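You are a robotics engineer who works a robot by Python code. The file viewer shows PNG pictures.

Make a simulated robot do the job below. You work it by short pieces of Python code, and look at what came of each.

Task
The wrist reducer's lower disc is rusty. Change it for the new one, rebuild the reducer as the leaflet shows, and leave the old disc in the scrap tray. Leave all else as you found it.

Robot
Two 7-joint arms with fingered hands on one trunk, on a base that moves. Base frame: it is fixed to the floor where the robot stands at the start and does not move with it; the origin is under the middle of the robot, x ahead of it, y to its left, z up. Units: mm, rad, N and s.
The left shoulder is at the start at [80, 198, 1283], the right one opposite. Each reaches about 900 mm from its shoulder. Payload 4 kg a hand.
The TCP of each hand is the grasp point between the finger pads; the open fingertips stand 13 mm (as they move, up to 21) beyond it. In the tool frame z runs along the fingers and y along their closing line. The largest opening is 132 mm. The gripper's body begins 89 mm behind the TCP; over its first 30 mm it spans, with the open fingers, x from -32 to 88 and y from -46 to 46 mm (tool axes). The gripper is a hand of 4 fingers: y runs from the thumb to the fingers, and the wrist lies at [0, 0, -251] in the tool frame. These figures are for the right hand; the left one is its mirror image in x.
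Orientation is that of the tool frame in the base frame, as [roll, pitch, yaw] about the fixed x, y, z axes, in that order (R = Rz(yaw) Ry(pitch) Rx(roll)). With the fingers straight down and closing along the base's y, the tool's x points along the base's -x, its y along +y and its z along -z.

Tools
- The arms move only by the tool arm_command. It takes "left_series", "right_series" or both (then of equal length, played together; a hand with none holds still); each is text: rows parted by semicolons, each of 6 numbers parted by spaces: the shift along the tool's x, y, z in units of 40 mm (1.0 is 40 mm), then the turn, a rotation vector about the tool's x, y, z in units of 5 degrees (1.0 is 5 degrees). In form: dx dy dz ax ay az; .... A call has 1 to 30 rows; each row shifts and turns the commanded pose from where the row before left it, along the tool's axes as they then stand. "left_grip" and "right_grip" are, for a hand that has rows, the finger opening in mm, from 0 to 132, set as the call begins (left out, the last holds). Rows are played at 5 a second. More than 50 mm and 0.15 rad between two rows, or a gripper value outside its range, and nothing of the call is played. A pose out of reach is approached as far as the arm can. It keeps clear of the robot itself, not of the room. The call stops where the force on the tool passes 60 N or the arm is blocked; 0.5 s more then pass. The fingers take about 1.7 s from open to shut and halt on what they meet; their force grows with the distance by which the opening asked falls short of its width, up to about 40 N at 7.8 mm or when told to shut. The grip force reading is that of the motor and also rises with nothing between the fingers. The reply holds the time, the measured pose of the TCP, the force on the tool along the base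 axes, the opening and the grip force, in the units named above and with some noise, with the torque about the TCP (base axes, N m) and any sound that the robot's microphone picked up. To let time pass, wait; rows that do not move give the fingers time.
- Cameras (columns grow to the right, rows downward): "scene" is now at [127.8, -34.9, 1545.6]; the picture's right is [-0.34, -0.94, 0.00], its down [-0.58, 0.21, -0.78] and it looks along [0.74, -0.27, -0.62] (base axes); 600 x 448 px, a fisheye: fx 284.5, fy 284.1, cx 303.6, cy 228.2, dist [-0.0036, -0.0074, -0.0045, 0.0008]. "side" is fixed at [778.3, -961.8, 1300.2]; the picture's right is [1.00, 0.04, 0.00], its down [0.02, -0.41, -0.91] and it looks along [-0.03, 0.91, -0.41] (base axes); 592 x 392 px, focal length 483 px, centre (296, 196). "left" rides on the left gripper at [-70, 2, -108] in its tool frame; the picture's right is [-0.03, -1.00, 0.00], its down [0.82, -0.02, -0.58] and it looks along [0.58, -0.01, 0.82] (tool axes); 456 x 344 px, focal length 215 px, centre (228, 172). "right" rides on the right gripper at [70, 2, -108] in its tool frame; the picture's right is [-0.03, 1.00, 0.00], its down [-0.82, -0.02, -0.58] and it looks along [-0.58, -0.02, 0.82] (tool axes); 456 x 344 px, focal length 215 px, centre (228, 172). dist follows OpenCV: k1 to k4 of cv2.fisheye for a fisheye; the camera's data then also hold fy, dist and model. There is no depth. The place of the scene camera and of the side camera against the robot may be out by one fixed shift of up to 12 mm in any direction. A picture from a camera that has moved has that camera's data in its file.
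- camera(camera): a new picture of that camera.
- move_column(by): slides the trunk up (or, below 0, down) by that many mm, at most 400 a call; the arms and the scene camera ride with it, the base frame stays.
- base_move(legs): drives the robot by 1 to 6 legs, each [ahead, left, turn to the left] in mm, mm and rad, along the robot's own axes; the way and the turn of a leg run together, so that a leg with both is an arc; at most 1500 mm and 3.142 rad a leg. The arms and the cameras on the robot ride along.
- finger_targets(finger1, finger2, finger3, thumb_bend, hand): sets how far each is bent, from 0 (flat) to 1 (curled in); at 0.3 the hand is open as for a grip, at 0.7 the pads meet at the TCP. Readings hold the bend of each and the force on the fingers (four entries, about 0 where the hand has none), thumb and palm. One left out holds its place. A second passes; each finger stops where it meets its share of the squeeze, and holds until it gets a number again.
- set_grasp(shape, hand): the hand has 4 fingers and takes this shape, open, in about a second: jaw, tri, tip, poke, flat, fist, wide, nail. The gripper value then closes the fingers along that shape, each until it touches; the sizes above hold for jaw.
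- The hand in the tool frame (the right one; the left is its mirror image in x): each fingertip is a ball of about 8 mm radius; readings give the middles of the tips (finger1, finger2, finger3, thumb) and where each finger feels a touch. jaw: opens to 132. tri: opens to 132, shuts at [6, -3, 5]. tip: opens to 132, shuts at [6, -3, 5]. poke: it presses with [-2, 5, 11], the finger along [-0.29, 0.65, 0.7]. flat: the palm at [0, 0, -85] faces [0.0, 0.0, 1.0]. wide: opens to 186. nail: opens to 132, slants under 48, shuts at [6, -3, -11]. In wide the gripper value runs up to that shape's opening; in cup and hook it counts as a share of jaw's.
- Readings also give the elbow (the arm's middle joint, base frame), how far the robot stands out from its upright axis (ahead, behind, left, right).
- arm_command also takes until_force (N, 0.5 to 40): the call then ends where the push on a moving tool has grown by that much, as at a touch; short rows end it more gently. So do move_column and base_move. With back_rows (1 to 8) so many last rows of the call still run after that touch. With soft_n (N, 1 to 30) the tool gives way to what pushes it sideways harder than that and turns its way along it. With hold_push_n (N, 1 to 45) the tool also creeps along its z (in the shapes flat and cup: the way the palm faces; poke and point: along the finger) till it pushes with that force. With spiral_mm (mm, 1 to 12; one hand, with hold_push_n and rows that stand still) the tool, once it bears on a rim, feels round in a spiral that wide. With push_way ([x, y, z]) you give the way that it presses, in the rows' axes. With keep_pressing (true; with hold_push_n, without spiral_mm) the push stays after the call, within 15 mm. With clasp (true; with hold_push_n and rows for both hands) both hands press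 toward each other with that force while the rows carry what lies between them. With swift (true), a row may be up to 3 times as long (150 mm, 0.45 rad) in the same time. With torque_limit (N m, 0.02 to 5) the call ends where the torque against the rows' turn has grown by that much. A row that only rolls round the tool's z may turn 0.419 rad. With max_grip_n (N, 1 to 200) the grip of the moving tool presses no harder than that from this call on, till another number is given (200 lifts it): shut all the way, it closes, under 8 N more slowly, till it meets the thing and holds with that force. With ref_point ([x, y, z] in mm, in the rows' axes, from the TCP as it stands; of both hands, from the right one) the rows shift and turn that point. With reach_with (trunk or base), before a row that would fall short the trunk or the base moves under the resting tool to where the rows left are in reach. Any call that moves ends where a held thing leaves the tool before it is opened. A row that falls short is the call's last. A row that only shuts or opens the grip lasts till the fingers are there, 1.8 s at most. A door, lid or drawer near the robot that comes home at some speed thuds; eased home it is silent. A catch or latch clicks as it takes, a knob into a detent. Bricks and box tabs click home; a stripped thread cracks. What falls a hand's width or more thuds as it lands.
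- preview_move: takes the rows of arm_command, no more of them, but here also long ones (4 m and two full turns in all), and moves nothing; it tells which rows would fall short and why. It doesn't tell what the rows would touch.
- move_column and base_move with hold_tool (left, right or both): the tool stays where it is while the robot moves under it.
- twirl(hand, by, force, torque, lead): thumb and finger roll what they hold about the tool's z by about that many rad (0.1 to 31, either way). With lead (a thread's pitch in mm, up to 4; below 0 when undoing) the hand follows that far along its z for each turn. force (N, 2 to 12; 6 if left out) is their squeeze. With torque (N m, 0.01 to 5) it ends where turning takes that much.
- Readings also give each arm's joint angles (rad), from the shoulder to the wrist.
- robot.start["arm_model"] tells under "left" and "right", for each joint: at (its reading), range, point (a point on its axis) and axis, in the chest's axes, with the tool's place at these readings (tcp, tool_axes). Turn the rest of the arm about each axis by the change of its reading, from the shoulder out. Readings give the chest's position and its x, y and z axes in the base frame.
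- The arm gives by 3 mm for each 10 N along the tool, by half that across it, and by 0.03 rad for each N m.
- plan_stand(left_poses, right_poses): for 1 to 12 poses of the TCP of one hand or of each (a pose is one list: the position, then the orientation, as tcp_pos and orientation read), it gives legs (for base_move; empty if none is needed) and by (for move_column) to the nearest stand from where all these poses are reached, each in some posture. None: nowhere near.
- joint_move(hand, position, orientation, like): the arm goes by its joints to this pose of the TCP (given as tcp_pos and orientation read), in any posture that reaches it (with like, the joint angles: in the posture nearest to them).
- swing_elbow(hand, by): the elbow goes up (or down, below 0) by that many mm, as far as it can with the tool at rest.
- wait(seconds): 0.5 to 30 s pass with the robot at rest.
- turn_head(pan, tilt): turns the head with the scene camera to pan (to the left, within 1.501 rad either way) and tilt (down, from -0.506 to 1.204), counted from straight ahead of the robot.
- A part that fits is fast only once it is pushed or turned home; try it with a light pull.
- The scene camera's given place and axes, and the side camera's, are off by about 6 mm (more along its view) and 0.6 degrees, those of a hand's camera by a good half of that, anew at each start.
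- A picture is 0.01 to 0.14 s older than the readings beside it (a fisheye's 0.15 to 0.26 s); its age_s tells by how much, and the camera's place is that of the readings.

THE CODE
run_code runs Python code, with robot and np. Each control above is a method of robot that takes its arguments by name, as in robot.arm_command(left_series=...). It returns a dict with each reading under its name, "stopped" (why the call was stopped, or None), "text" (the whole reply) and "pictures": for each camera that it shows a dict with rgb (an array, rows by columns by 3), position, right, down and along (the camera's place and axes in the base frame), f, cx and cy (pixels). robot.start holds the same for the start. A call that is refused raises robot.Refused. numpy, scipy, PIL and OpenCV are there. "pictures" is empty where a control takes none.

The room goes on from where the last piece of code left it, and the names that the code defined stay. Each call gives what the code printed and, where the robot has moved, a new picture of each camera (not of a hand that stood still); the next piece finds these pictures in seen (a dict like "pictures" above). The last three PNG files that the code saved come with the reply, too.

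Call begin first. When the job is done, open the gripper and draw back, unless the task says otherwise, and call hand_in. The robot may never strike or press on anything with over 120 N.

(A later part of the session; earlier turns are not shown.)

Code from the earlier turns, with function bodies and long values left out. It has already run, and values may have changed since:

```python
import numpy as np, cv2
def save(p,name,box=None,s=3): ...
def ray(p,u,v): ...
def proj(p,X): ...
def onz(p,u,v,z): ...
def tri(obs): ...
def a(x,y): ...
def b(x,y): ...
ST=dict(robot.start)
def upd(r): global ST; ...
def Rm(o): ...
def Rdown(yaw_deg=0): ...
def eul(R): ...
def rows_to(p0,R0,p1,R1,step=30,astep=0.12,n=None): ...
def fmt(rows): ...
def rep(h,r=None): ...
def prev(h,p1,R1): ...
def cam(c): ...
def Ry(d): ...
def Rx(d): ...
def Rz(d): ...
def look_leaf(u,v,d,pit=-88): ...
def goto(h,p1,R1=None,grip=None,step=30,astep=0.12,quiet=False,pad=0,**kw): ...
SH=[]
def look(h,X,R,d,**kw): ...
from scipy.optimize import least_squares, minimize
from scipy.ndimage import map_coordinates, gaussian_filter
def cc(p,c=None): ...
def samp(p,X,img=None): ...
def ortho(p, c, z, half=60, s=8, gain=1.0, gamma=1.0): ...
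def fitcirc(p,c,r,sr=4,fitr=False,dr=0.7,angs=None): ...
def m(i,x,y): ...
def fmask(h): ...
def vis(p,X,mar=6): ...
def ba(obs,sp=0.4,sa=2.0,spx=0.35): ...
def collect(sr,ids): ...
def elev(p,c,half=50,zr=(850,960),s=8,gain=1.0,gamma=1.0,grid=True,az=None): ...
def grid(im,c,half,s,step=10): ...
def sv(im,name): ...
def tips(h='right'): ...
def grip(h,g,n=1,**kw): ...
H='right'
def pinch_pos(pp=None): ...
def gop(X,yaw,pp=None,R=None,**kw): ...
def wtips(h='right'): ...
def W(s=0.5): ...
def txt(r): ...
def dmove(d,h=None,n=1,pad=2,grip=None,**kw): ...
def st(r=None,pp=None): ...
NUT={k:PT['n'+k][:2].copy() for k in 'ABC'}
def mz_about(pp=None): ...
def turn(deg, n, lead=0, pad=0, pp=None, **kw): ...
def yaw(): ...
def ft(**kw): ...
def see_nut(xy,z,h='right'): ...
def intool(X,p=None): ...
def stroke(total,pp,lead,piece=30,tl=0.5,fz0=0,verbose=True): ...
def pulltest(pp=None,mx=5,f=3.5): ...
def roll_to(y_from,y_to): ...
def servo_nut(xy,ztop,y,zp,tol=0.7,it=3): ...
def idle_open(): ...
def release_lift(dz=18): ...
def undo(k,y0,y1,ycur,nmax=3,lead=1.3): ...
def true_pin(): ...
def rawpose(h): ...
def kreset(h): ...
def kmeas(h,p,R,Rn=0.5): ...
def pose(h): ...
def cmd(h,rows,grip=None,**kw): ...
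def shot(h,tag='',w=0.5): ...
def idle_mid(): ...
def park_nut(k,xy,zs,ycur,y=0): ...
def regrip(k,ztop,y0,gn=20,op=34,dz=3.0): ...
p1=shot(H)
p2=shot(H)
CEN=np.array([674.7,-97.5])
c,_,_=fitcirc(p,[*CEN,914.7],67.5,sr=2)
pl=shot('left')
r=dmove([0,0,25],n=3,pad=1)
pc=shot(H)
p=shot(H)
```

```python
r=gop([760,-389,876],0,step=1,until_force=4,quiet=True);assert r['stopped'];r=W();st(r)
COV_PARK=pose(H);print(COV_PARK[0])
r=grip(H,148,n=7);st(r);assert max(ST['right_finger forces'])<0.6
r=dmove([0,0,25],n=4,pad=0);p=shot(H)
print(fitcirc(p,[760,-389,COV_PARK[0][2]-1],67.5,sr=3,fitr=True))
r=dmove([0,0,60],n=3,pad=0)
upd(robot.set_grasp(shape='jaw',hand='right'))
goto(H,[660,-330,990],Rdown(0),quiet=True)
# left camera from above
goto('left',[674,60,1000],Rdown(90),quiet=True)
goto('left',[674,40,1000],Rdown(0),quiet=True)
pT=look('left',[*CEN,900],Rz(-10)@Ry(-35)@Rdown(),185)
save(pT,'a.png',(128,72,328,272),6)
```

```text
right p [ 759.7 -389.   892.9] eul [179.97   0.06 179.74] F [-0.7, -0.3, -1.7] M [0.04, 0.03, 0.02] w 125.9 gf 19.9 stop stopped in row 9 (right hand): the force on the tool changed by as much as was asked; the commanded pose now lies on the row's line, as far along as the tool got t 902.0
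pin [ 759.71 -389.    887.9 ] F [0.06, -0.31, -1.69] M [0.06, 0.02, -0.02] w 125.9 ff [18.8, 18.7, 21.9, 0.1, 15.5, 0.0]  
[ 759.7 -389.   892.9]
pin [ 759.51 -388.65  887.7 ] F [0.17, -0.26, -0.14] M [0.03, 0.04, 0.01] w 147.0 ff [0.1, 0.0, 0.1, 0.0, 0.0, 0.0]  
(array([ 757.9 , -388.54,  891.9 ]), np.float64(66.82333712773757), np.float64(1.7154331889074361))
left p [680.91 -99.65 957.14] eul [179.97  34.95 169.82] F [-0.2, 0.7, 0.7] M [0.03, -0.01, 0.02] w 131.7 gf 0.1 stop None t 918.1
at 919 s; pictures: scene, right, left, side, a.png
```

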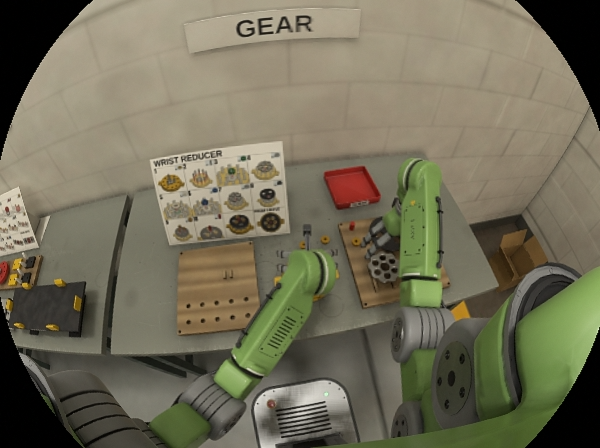

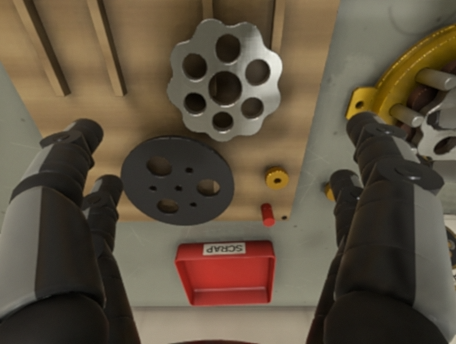

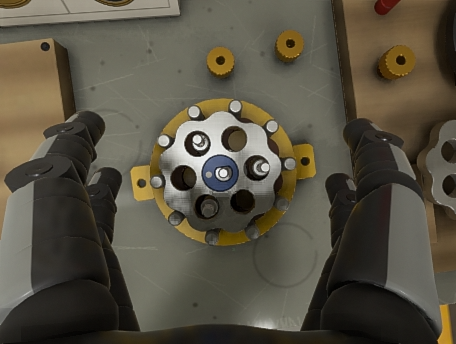

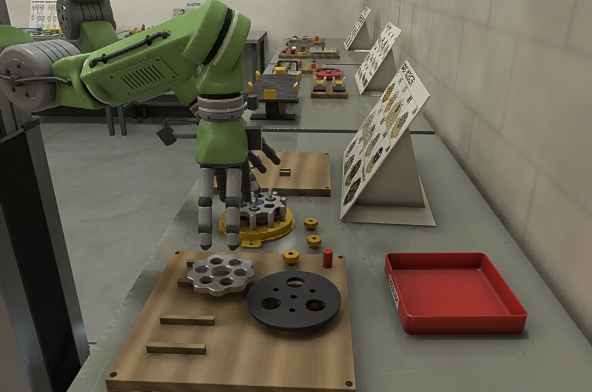

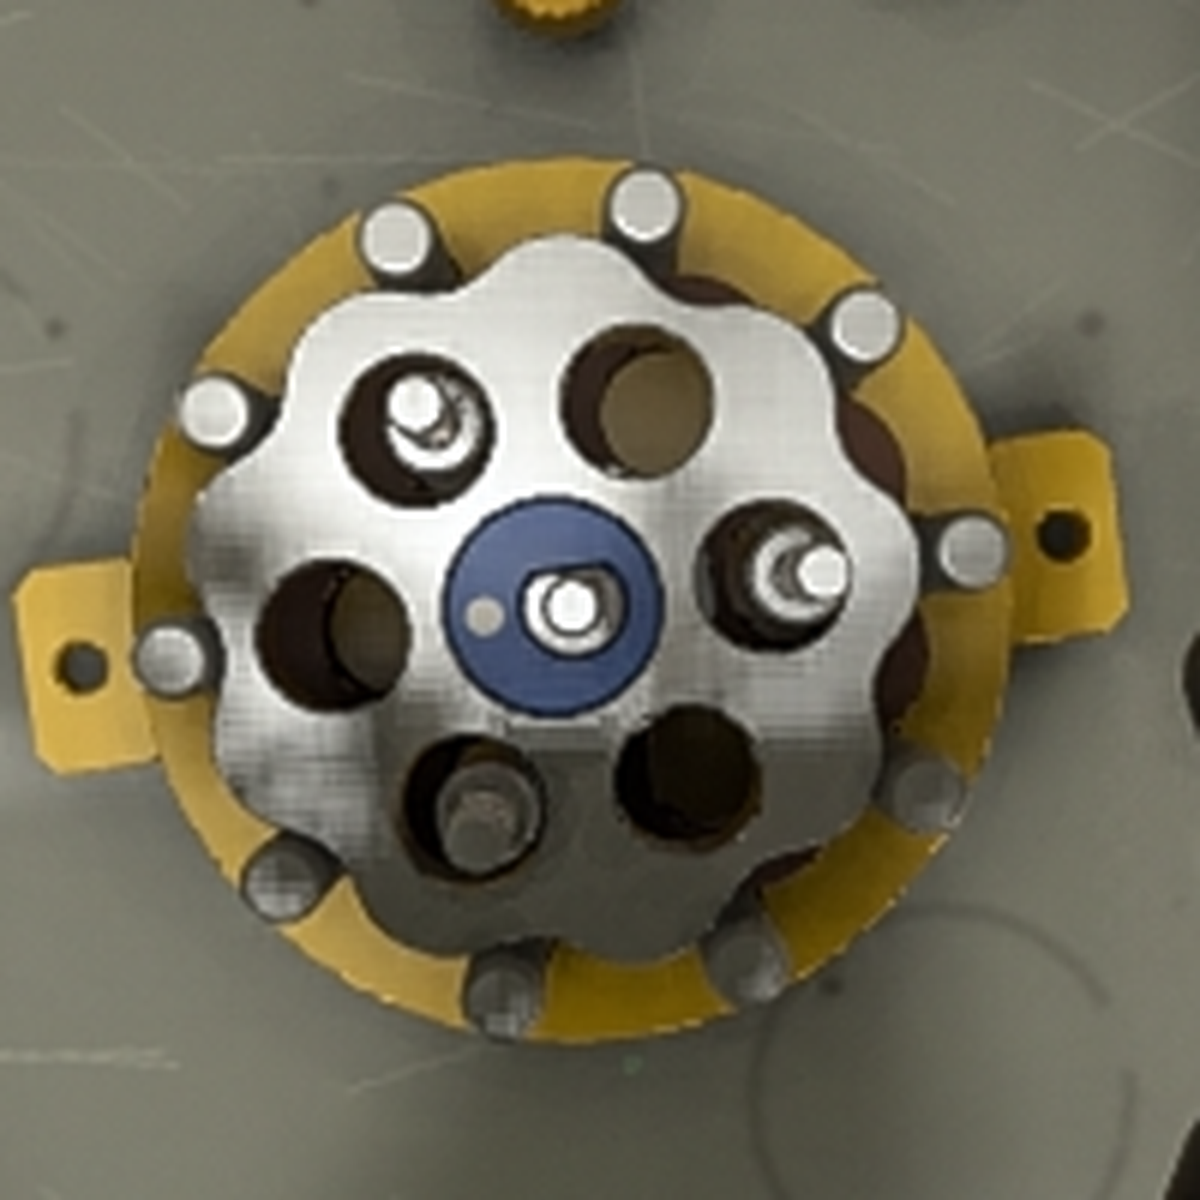

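```python
V=[pT]
V.append(look('left',[*CEN,900],Rz(0)@Ry(-5)@Rdown(),175))
V.append(look('left',[*CEN,900],Rz(45)@Ry(0)@Rdown(),175))
V.append(look('left',[*CEN,900],Rz(90)@Ry(0)@Rdown(),175))
goto('left',[674,-10,950],Rz(90)@Ry(25)@Rdown(),quiet=True)
goto('left',[674,-10,925],Rz(90)@Ry(28)@Rdown(),quiet=True,until_force=5);V.append(shot('left'))
def multicirc(ps,c,r,fix_r=False,dr=0.6,angs=None,zs=3):
    Q=[(cc(p),gaussian_filter(np.sqrt(p['rgb'].astype(float)),(0.5,0.5,0))) for p in ps]
    th=np.linspace(0,2*np.pi,72,endpoint=False) if angs is None else np.radians(angs);U=np.stack([np.cos(th),np.sin(th),0*th],1)
    def sc(x):
        rr=r if fix_r else x[3]
        return -np.mean([np.mean(np.sqrt(np.linalg.norm(samp(q,x[:3]+U*(rr+dr),im)-samp(q,x[:3]+U*(rr-dr),im),axis=1)+.05)) for q,im in Q])
    best=None
    for dz in np.arange(-zs,zs+.1,1.5):
        x0=np.r_[c[0],c[1],c[2]+dz,r]
        res=minimize(sc,x0,method='Nelder-Mead',options=dict(initial_simplex=np.vstack([x0,x0+0.8*np.eye(4)]),xatol=0.03,fatol=1e-4))
        if best is None or res.fun<best.fun:best=res
    return best.x,round(-best.fun,2)
print('cam',multicirc(V[:4],[674.7,-94.5,897],15))
for a_ in range(6):
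    an=np.radians(29+60*a_);print('hole',a_,multicirc(V[:4],[674.7+31*np.cos(an),-94.5+31*np.sin(an),897],10.3))
for a_ in range(10):
    an=np.radians(-91+36*a_);print('pin',a_,multicirc(V[:4],[674.7+53*np.cos(an),-97.5+53*np.sin(an),906],4.6,zs=1.5))
sv(np.hstack([grid(ortho(p,CEN,897,70,5,gamma=.7),0,70,5) for p in(V[0],V[3])]),'a.png')
sv(elev(V[4],CEN,80,(850,950),gamma=.7),'b.png')
```

```text
left p [702.35 -98.42 937.69] eul [ 179.97    5.04 -179.79] F [0.8, 0.4, 0.1] M [-0.01, 0.01, -0.03] w 131.7 gf 0.0 stop None t 920.3
left p [697.69 -74.8  935.55] eul [-179.85   -0.06 -134.99] F [0.4, 0.1, 0.1] M [0.03, -0.03, 0.02] w 131.7 gf 0.1 stop None t 922.6
left p [674.37 -66.51 935.31] eul [-179.79    0.11  -90.01] F [-0.7, 0.4, -0.3] M [0.0, 0.01, 0.0] w 131.7 gf 0.2 stop None t 925.0
cam (array([674.06, -95.11, 901.98,  15.66]), np.float64(1.79))
hole 0 (array([701.5 , -80.21, 901.95,  10.77]), np.float64(2.14))
hole 1 (array([675.03, -64.06, 901.61,  10.42]), np.float64(2.28))
hole 2 (array([647.67, -79.56, 901.43,  10.62]), np.float64(1.91))
hole 3 (array([ 647.21, -110.06,  902.13,   10.34]), np.float64(2.19))
hole 4 (array([ 673.84, -126.04,  902.45,   10.76]), np.float64(1.93))
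hole 5 (array([ 700.63, -111.22,  901.88,   10.47]), np.float64(2.06))
pin 0 (array([ 672.76, -153.81,  904.75,    4.61]), np.float64(1.63))
pin 1 (array([ 706.04, -142.78,  905.58,    5.08]), np.float64(1.5))
pin 2 (array([ 726.37, -116.06,  904.55,    4.77]), np.float64(1.5))
pin 3 (array([726.93, -81.81, 905.02,   4.63]), np.float64(1.63))
pin 4 (array([707.15, -54.04, 905.79,   4.73]), np.float64(2.03))
pin 5 (array([674.72, -42.26, 904.49,   4.5 ]), np.float64(1.57))
pin 6 (array([642.94, -53.73, 903.05,   6.19]), np.float64(1.33))
pin 7 (array([622.65, -79.09, 905.76,   4.77]), np.float64(1.6))
pin 8 (array([ 622.08, -113.1 ,  905.76,    4.69]), np.float64(1.66))
pin 9 (array([ 641.42, -141.46,  905.32,    4.84]), np.float64(1.48))
at 929 s; pictures: scene, left, side, a.png, b.png
```

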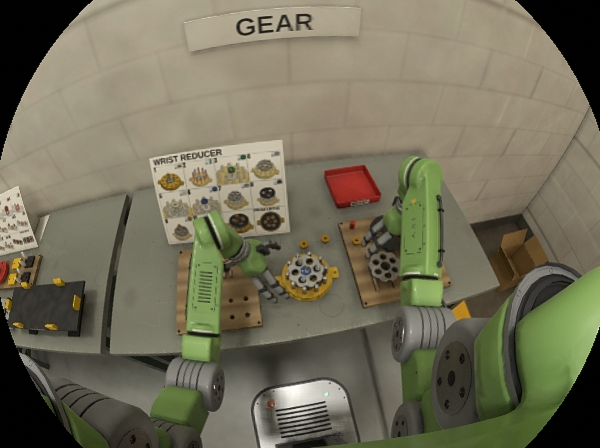

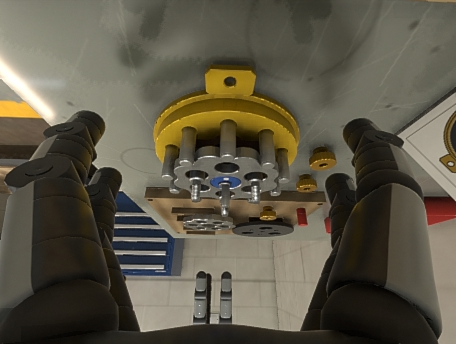

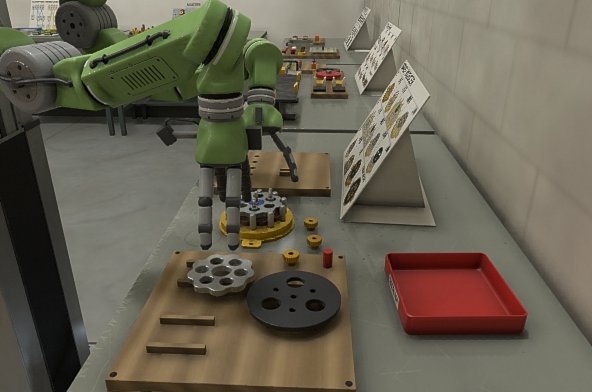

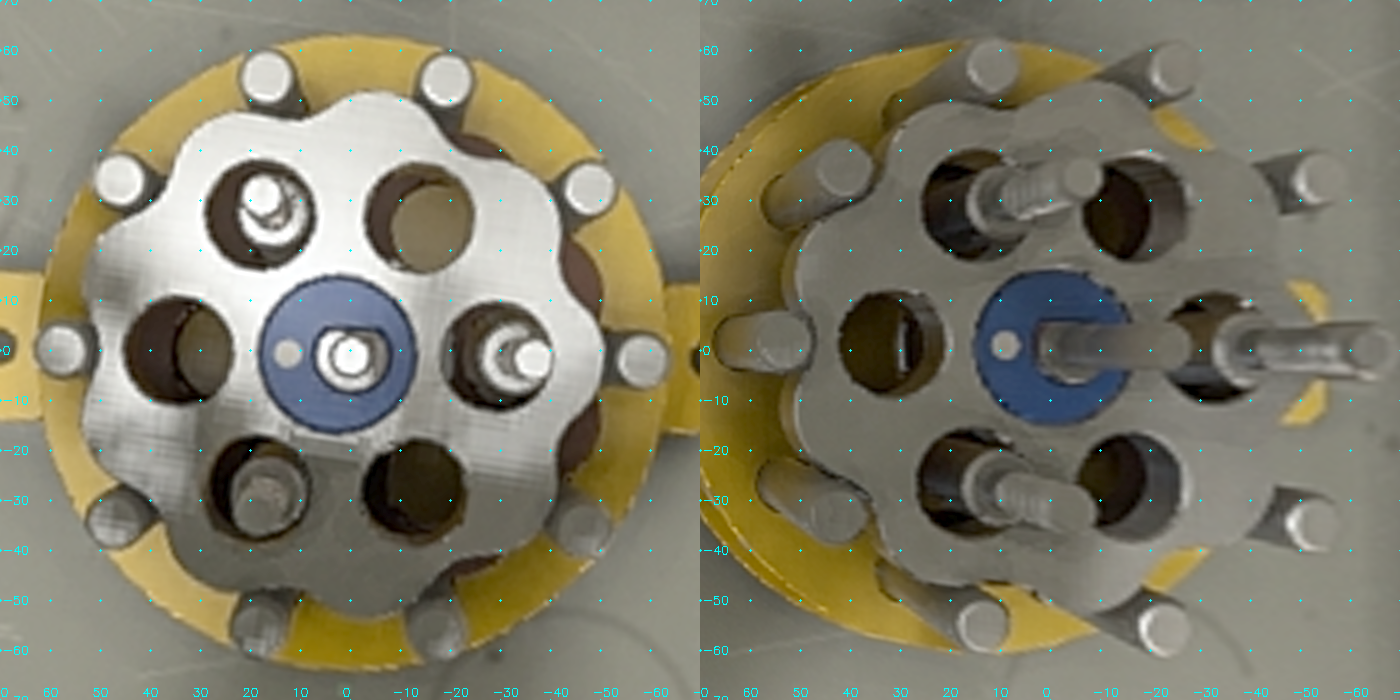

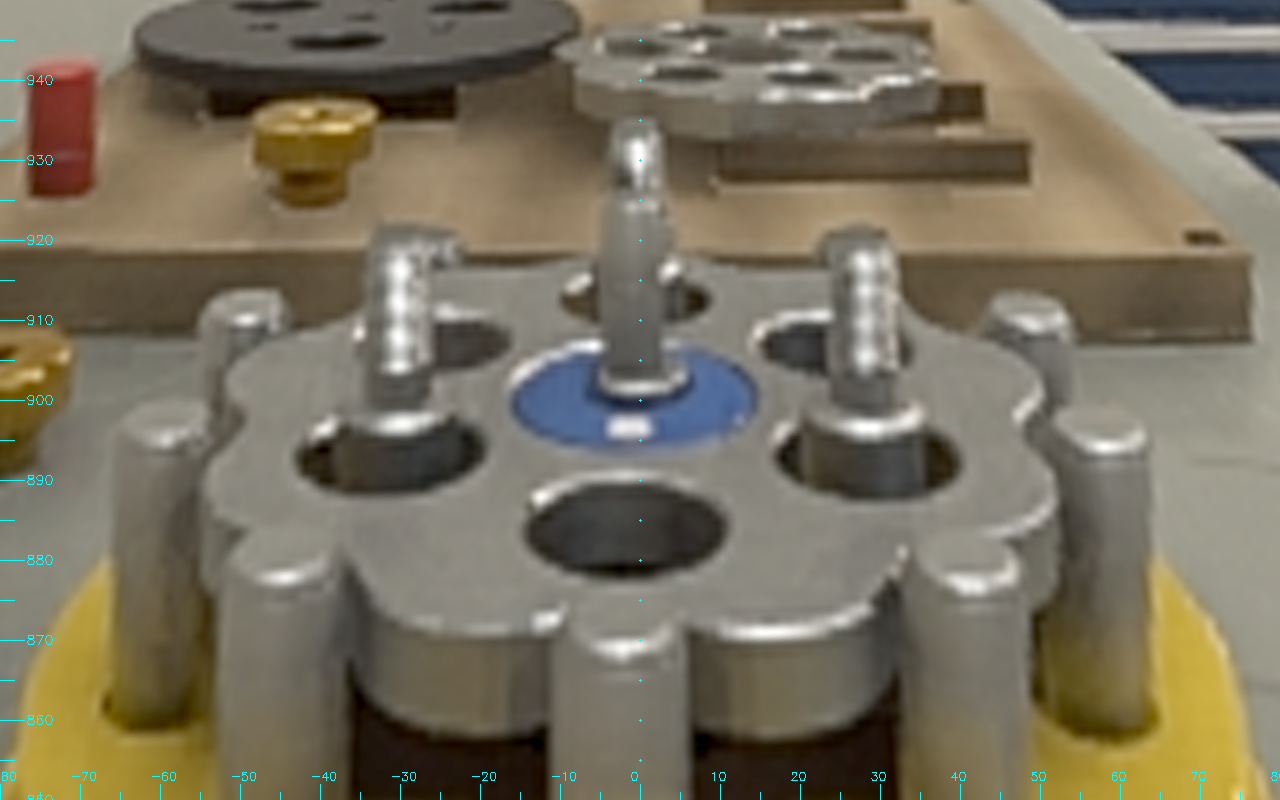

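```python
def disc_outline(Rp=55.4,rp=6.3,e=2.7,N=10,n=360):
    # lobe tip along +x; returns points and outward normals
    t=np.linspace(0,2*np.pi,n,endpoint=False)
    x=Rp*np.cos(t)+e*np.cos(N*t);y=Rp*np.sin(t)+e*np.sin(N*t)
    dx=-Rp*np.sin(t)-e*N*np.sin(N*t);dy=Rp*np.cos(t)+e*N*np.cos(N*t);L=np.hypot(dx,dy)
    nx,ny=dy/L,-dx/L
    return np.stack([x-rp*nx,y-rp*ny],1),np.stack([nx,ny],1)
DP=dict(Rp=55.4,rp=6.3,e=2.7,rh=10.6,rc=15.6,Rh=31.)
def disc_model(d=None):
    d=d or DP
    P_,N_=disc_outline(d['Rp'],d['rp'],d['e'],n=216);Ps=[P_];Ns=[N_]
    th=np.linspace(0,2*np.pi,36,endpoint=False);U=np.stack([np.cos(th),np.sin(th)],1)
    Ps.append(U*d['rc']);Ns.append(U)
    for k in range(6):
        Ps.append(U*d['rh']+d['Rh']*np.array([np.cos(k*np.pi/3),np.sin(k*np.pi/3)]));Ns.append(U)
    return np.vstack(Ps),np.vstack(Ns)
def prep(ps): return [(cc(p),gaussian_filter(np.sqrt(p['rgb'].astype(float)),(0.5,0.5,0))) for p in ps]
def edge_score(Q,X,Nn,dr=0.6):
    return np.mean([np.mean(np.sqrt(np.linalg.norm(samp(q,X+Nn*dr,im)-samp(q,X-Nn*dr,im),axis=1)+.05)) for q,im in Q])
def fitmodel(ps,model,x0,free=(0,1,2,3),starts=((0,0,0,0),),dr=0.6):
    # x=(x,y,z,angle deg[,tilt x,tilt y])
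    Q=prep(ps);P_,N_=model;P3=np.c_[P_,np.zeros(len(P_))] if P_.shape[1]==2 else P_;N3=np.c_[N_,np.zeros(len(N_))]
    x0=np.r_[x0,np.zeros(6-len(x0))];free=list(free)
    def full(v): x=x0.copy();x[free]=v;return x
    def sc(v):
        x=full(v);R=Rx(x[4])@Ry(x[5])@Rz(x[3]);return -edge_score(Q,x[:3]+P3@R.T,N3@R.T,dr)
    best=None
    for s in starts:
        v0=(x0+np.r_[s,0,0])[free]
        res=minimize(sc,v0,method='Nelder-Mead',options=dict(initial_simplex=np.vstack([v0,v0+0.9*np.eye(len(v0))]),xatol=0.03,fatol=1e-4))
        if best is None or res.fun<best.fun:best=res
    return full(best.x),round(-best.fun,2)
def overlay(p,model,x,s=4,box=None,gamma=.7):
    P_,N_=model;P3=np.c_[P_,np.zeros(len(P_))] if P_.shape[1]==2 else P_;x=np.r_[x,np.zeros(6-len(x))]
    R=Rx(x[4])@Ry(x[5])@Rz(x[3]);uv=proj(cc(p),x[:3]+P3@R.T)
    im=cv2.resize(((p['rgb']/255.)**gamma*255).astype(np.uint8),None,fx=s,fy=s,interpolation=cv2.INTER_CUBIC)
    for u,v in uv*s: cv2.circle(im,(int(u),int(v)),1,(255,0,0),-1)
    if box is None:
        lo=np.maximum(uv.min(0)-25,0);hi=uv.max(0)+25;box=[*lo,*hi]
    b=[int(v*s) for v in box];return im[b[1]:b[3],b[0]:b[2]]
UP,s=fitmodel(V[:4],disc_model(),[674.2,-95.1,901.9,-91]);print(UP,s)
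ND,s=fitmodel([SH[20],SH[21],SH[22],p1,p2],disc_model(),[644.7,-329.2,893.5,-5.5]);print(ND,s)
# refine shape
Q=prep(V[:4]);keys=list(DP)
def scs(v):
    P_,N_=disc_model(dict(zip(keys,v)));R=Rz(UP[3]);z=np.zeros(len(P_))
    return -edge_score(Q,UP[:3]+np.c_[P_,z]@R.T,np.c_[N_,z]@R.T)
v0=np.array([DP[k] for k in keys]);res=minimize(scs,v0,method='Nelder-Mead',options=dict(initial_simplex=np.vstack([v0,v0+0.3*np.eye(6)])));print(dict(zip(keys,res.x.round(2))),res.fun)
DP=dict(zip(keys,res.x));DM=disc_model()
th=np.linspace(0,2*np.pi,24,endpoint=False);U=np.stack([np.cos(th),np.sin(th)],1)
def pins_model(Rp=55.4,r=4.7): return np.vstack([U*r+Rp*np.array([np.cos(k*np.pi/5),np.sin(k*np.pi/5)]) for k in range(10)]),np.vstack([U]*10)
for Rp in (54.6,55,55.4,55.8): print(Rp,fitmodel(V[:4],pins_model(Rp),[674.4,-97.7,905.3,-91]))
sv(overlay(V[1],DM,UP,6),'a.png');sv(overlay(SH[21],DM,ND,6),'b.png')
```

```text
[674.12 -95.32 901.69 -91.01   0.     0.  ] 1.82
[ 643.9  -328.84  892.65   -6.1     0.      0.  ] 1.66
{'Rp': np.float64(53.81), 'rp': np.float64(4.69), 'e': np.float64(2.88), 'rh': np.float64(10.56), 'rc': np.float64(15.66), 'Rh': np.float64(31.03)} -1.8320117866826078
54.6 (array([674.3 , -97.67, 905.67, -91.25,   0.  ,   0.  ]), np.float64(1.49))
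55 (array([674.26, -97.6 , 905.22, -91.22,   0.  ,   0.  ]), np.float64(1.53))
55.4 (array([674.05, -97.83, 904.69, -91.12,   0.  ,   0.  ]), np.float64(1.53))
55.8 (array([673.82, -98.06, 904.26, -90.94,   0.  ,   0.  ]), np.float64(1.53))
at 929 s; pictures: a.png, b.png
```

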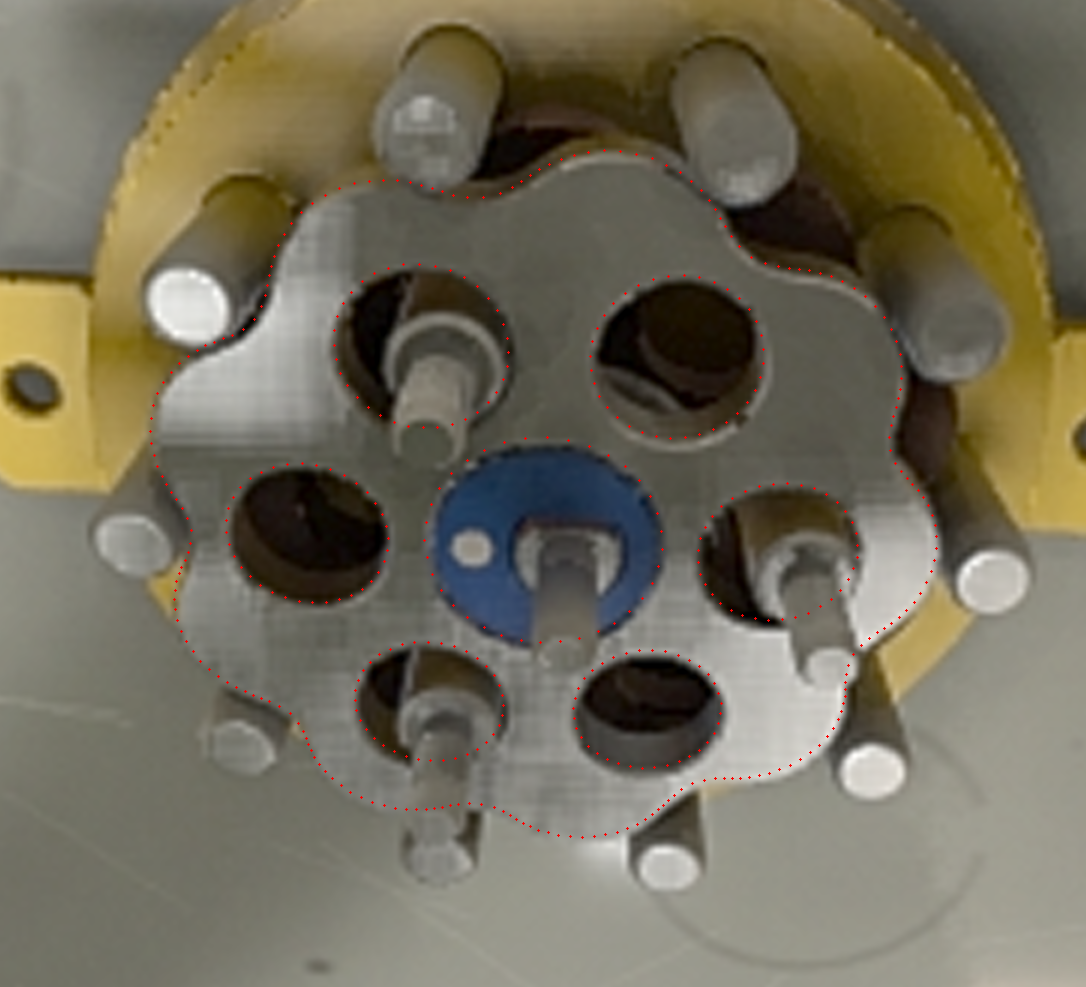

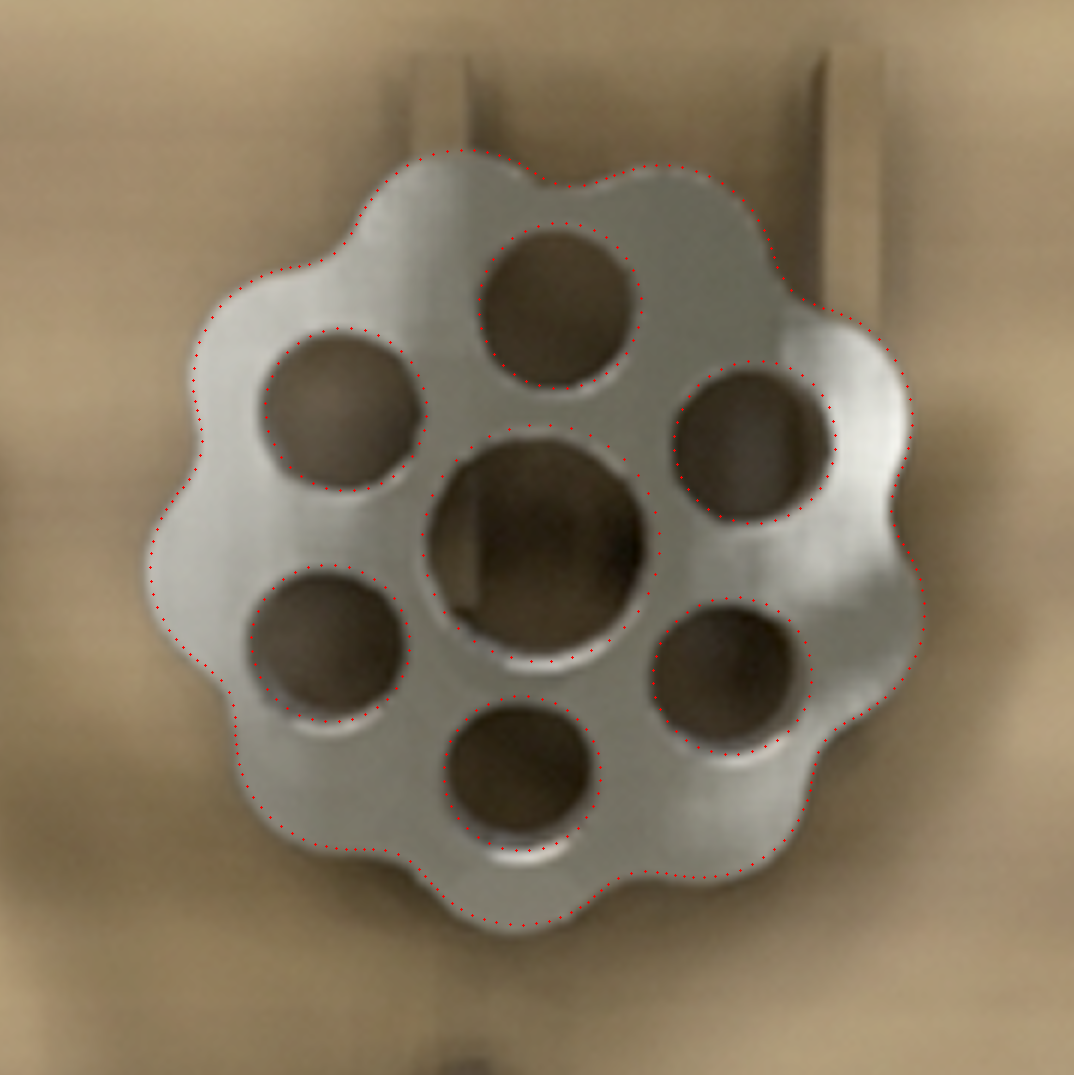

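```python
CEN=np.array([674.2,-97.7]);A0=-91.1
goto('left',[674,50,945],Rz(90)@Ry(28)@Rdown(),quiet=True)
Y0=A0+90
gc=UP[:2]+Rz(Y0)[:2,:2]@[0,2.7]
gop([*gc,965],Y0,grip=106,quiet=True,pad=2);gop([*gc,925],Y0,quiet=True,pad=1);print(tips())
p=shot(H);x,s=fitmodel([p],DM,UP,free=(0,1,3));print(x,s,pinch_pos())
gc2=x[:2]+Rz(Y0)[:2,:2]@[0,2.7]
gop([*gc2,914],x[3]+90,quiet=True,pad=1)
p=shot(H);x,s=fitmodel([p],DM,UP,free=(0,1,3));print(x,s,pinch_pos(),intool(x[:3]),x[3]-yaw())
gc2=x[:2]+Rz(Y0)[:2,:2]@[0,2.7]
r=gop([*gc2,898],x[3]+90,step=2,until_force=3);st(r)
p=shot(H);save(p,'a.png',(78,30,378,270),4);x,s=fitmodel([p],DM,UP,free=(0,1,3));print(x,s,intool(x[:3]),x[3]-yaw())
pl=shot('left');sv(elev(pl,CEN+[0,55],70,(860,950),s=8,gamma=.7),'b.png')
```

```text
[[ 17.7  61.1   4. ]
 [-18.   60.6   5. ]
 [-18.4 -61.9   5.6]
 [ 18.7 -61.2   4.5]]
[673.51 -95.46 901.69 -91.32   0.     0.  ] 1.92 [674.75 -93.58 926.04]
[673.93 -95.38 901.69 -91.19   0.     0.  ] 1.9 [673.47 -92.65 914.18] [-0.53 -2.72 17.5 ] -89.83226123244353
right p [674.15 -92.79 902.7 ] eul [179.97  -0.11 178.53] F [-0.4, 0.2, 0.4] M [-0.02, 0.0, 0.0] w 104.7 gf 0.0 stop None t 937.0
pin [674.15 -92.79 897.7 ] F [-0.4, 0.2, 0.4] M [-0.02, 0.0, 0.0] w 104.7 ff [0.1, 0.0, 0.0, 0.2, 0.0, 0.0]  
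[673.41 -95.22 901.69 -91.03   0.     0.  ] 1.89 [ 0.91 -2.56  0.83] -89.79054313048242
at 938 s; pictures: scene, right, left, side, a.png, b.png
```

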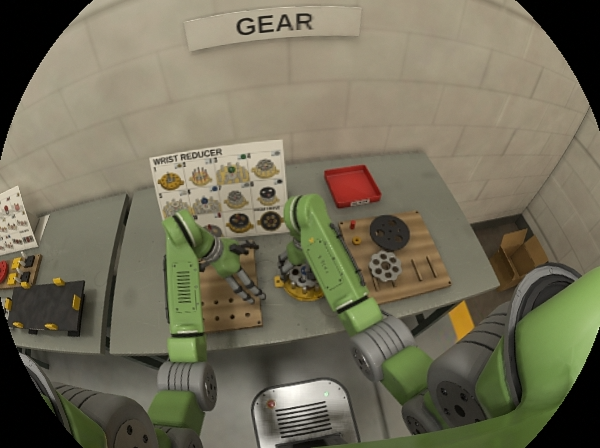

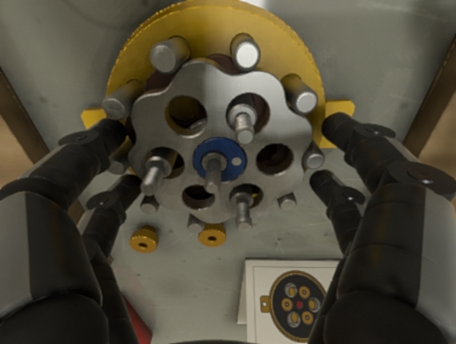

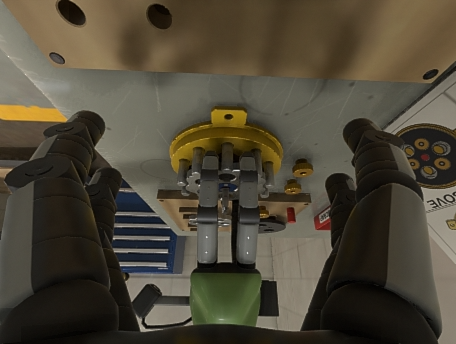

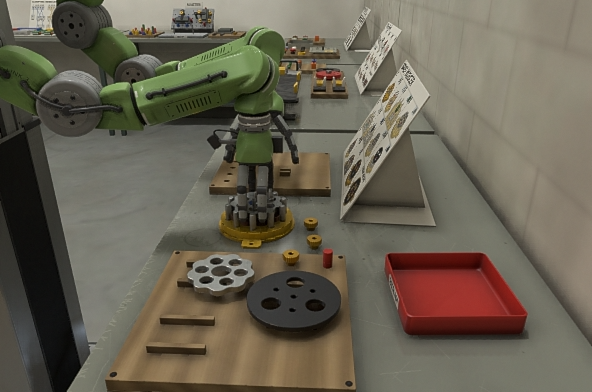

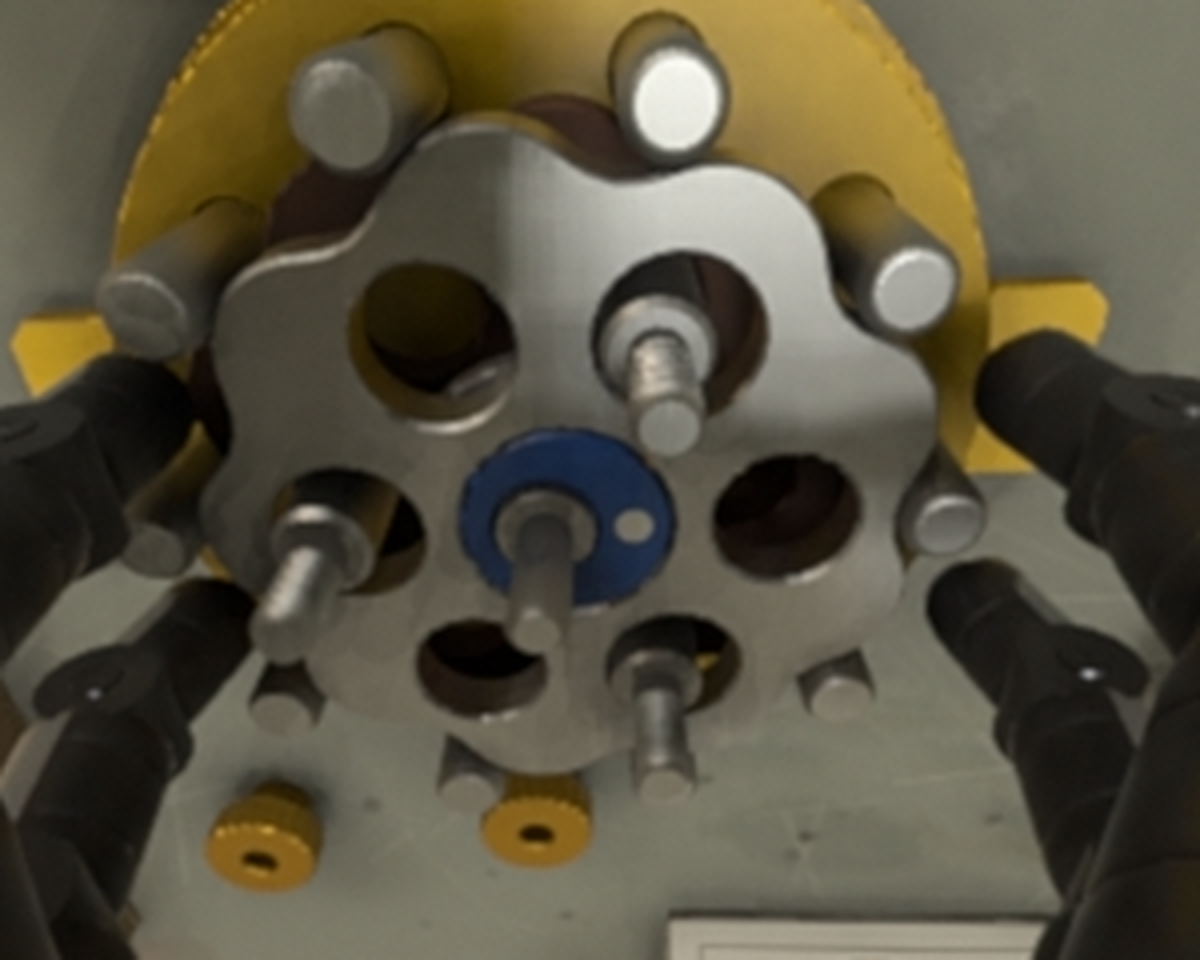

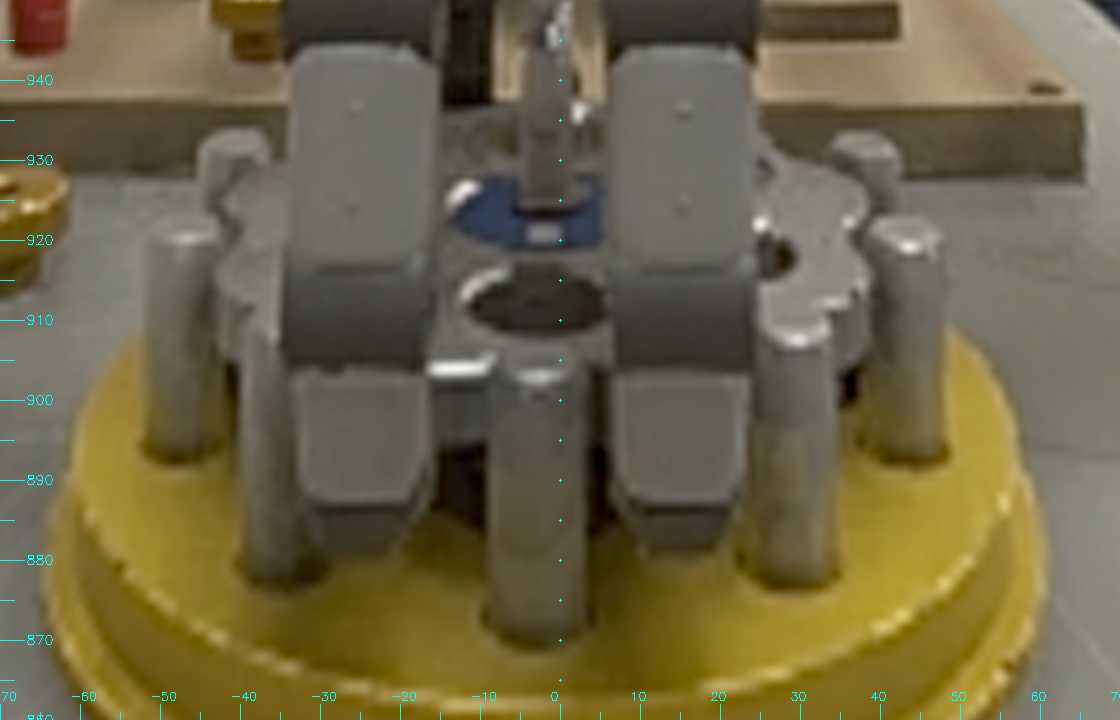

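```python
r=dmove([-0.9,0,0],pad=1)
r=grip(H,70,n=7,max_grip_n=15);st(r);print(tips(),r.get('right_touch'))
p=shot(H);x,s=fitmodel([p],DM,UP,free=(0,1,3));print(x,s,intool(x[:3]),x[3]-yaw());UP_GRASP=(pose(H),intool(x[:3]),x[3]-yaw())
for i in range(4):
    r=dmove([0,0,1.5],pad=2);st(r)
    if r['stopped'] or r['right_mean force'][2]<-9:break
p=shot(H);save(p,'a.png',(78,30,378,270),4)
pl=shot('left');sv(elev(pl,CEN+[0,55],70,(860,950),s=8,gamma=.7),'b.png')
```

```text
pin [674.15 -91.69 898.22] F [0.24, 0.98, 0.1] M [0.0, 0.01, 0.02] w 87.0 ff [13.4, 12.6, 14.8, 0.1, 9.5, 0.0]  
[[ 18.2  51.3   5. ]
 [-17.4  50.8   5.6]
 [-18.2 -51.4   4.4]
 [ 18.1 -52.3   5.9]] [[16.3, 46.2, 4.2], [-17.3, 46.0, 6.0], [-17.3, -47.1, 4.6], [18.0, -47.0, 5.8]]
[674.4  -95.22 901.69 -90.8    0.     0.  ] 1.8 [-0.39 -3.4   1.53] -89.4970652205902
pin [674.09 -91.26 899.09] F [0.4, 2.22, -2.71] M [-0.01, 0.02, 0.01] w 86.4 ff [13.5, 12.5, 15.0, 0.0, 8.5, 0.1]  
pin [674.23 -91.86 900.19] F [0.86, 2.83, -3.94] M [-0.02, 0.0, -0.02] w 86.3 ff [13.5, 12.5, 15.0, 0.0, 8.6, 0.0]  
pin [674.06 -91.74 901.41] F [0.42, 2.33, -4.26] M [0.0, 0.0, -0.03] w 86.3 ff [13.4, 12.4, 14.9, 0.0, 8.6, 0.0]  
pin [674.07 -91.57 902.75] F [0.57, 2.48, -4.83] M [0.01, -0.01, -0.02] w 86.3 ff [13.5, 12.5, 15.0, 0.0, 8.6, 0.0]
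at 945 s; pictures: scene, right, side, a.png, b.png
```

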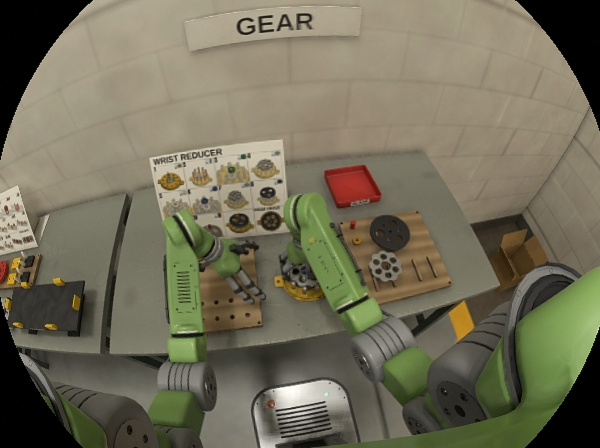

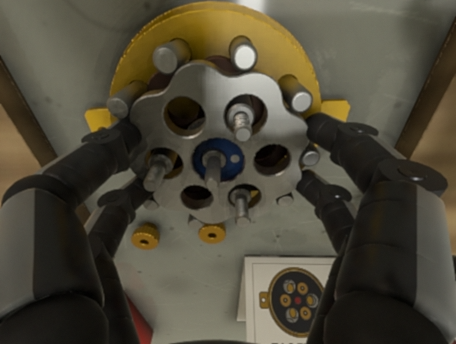

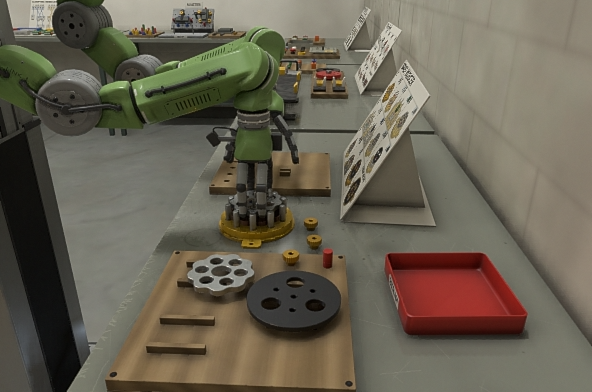

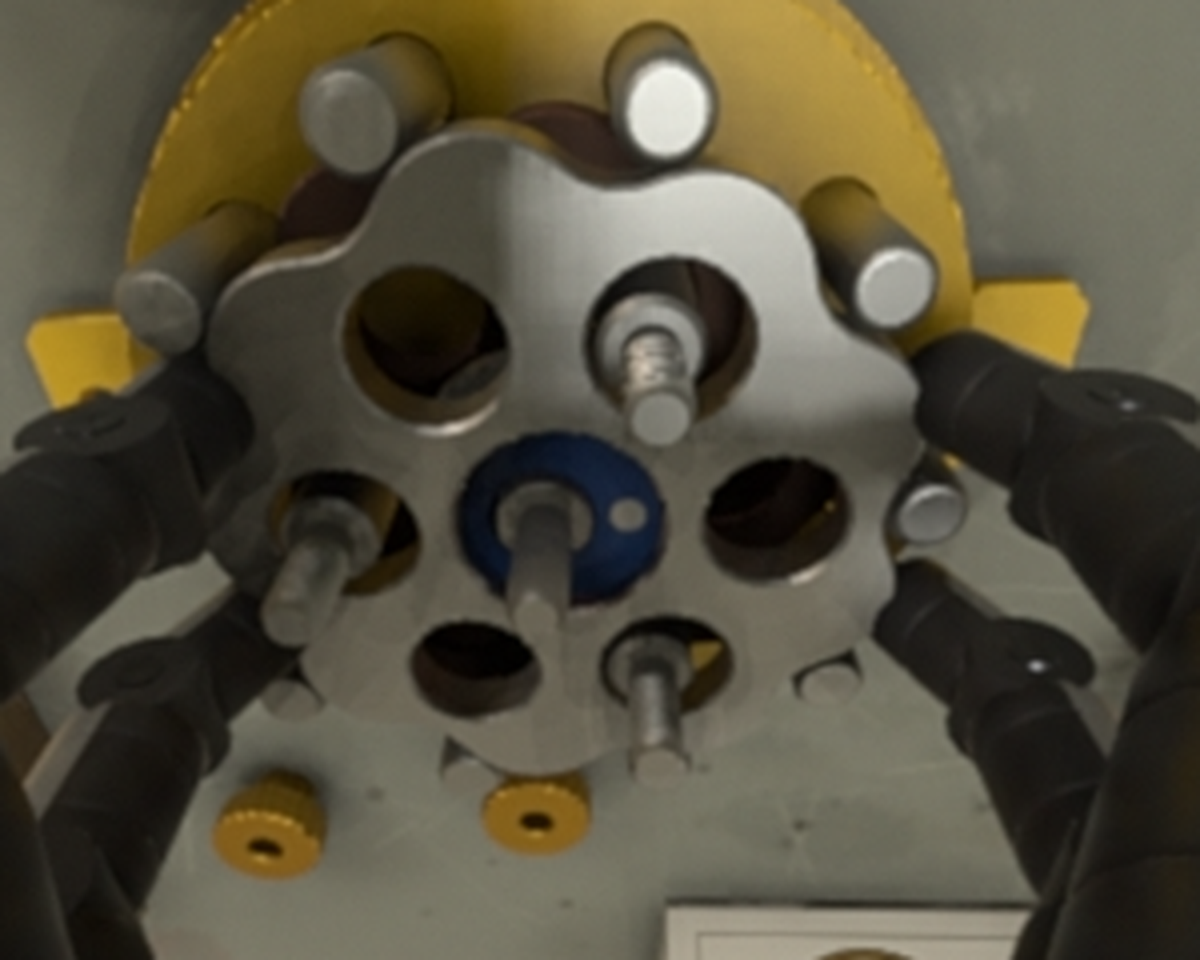

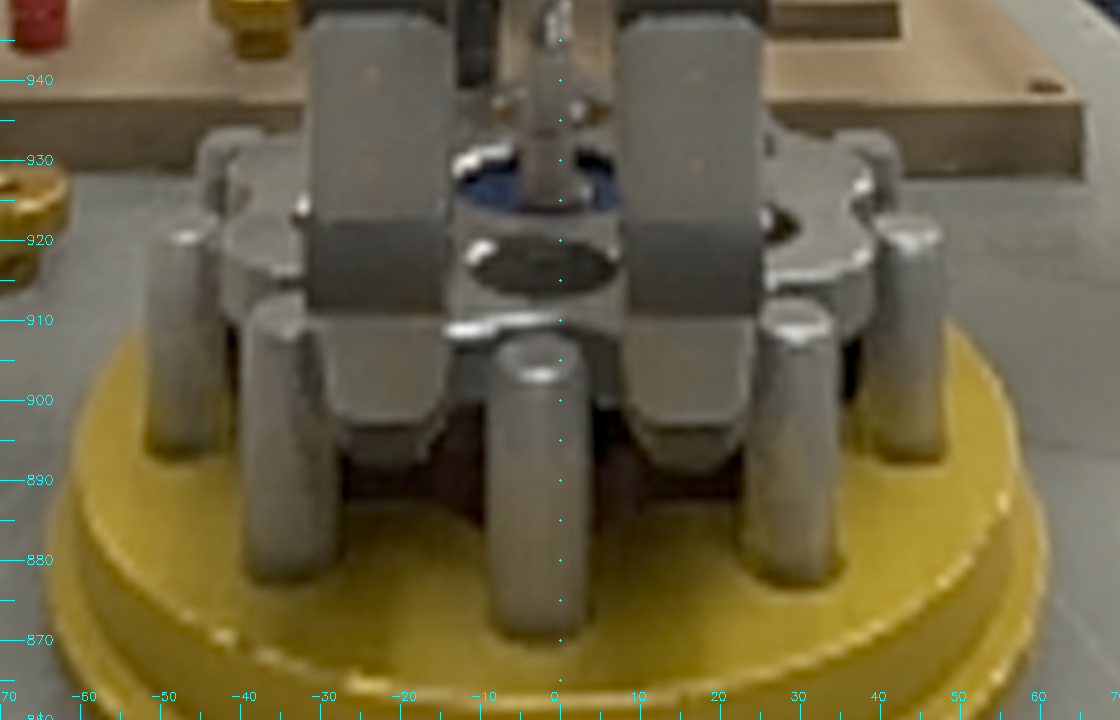

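```python
r=dmove([0,0.6,1],pad=2);st(r)
for i in range(4):
    r=dmove([0,0,2.5],n=2,pad=2);st(r)
    if r['stopped'] or r['right_mean force'][2]<-9:break
p=shot(H);save(p,'a.png',(78,30,378,270),4)
pl=shot('left');sv(elev(pl,CEN,80,(850,950),s=8,gamma=.7),'b.png')
```

```text
pin [674.06 -91.24 903.68] F [0.15, 2.55, -4.47] M [0.03, -0.01, 0.0] w 86.3 ff [13.5, 12.5, 14.9, 0.1, 8.6, 0.0]  
pin [673.79 -91.29 906.2 ] F [0.65, 2.17, -4.06] M [0.01, 0.01, 0.0] w 86.3 ff [13.0, 12.0, 15.6, 0.0, 9.2, 0.0]  
pin [673.86 -91.57 908.54] F [0.27, 1.79, -4.94] M [0.03, -0.03, -0.01] w 86.3 ff [13.5, 12.4, 15.3, 0.0, 8.7, 0.0]  
pin [673.87 -91.8  910.62] F [0.57, 0.33, -3.82] M [0.03, 0.0, 0.02] w 86.3 ff [13.0, 12.0, 15.8, 0.0, 9.2, 0.0]  
pin [673.91 -91.87 913.22] F [0.19, -0.18, -3.72] M [0.01, 0.0, -0.02] w 86.3 ff [13.0, 11.9, 15.9, 0.0, 9.2, 0.0]
at 951 s; pictures: scene, right, side, a.png, b.png
```

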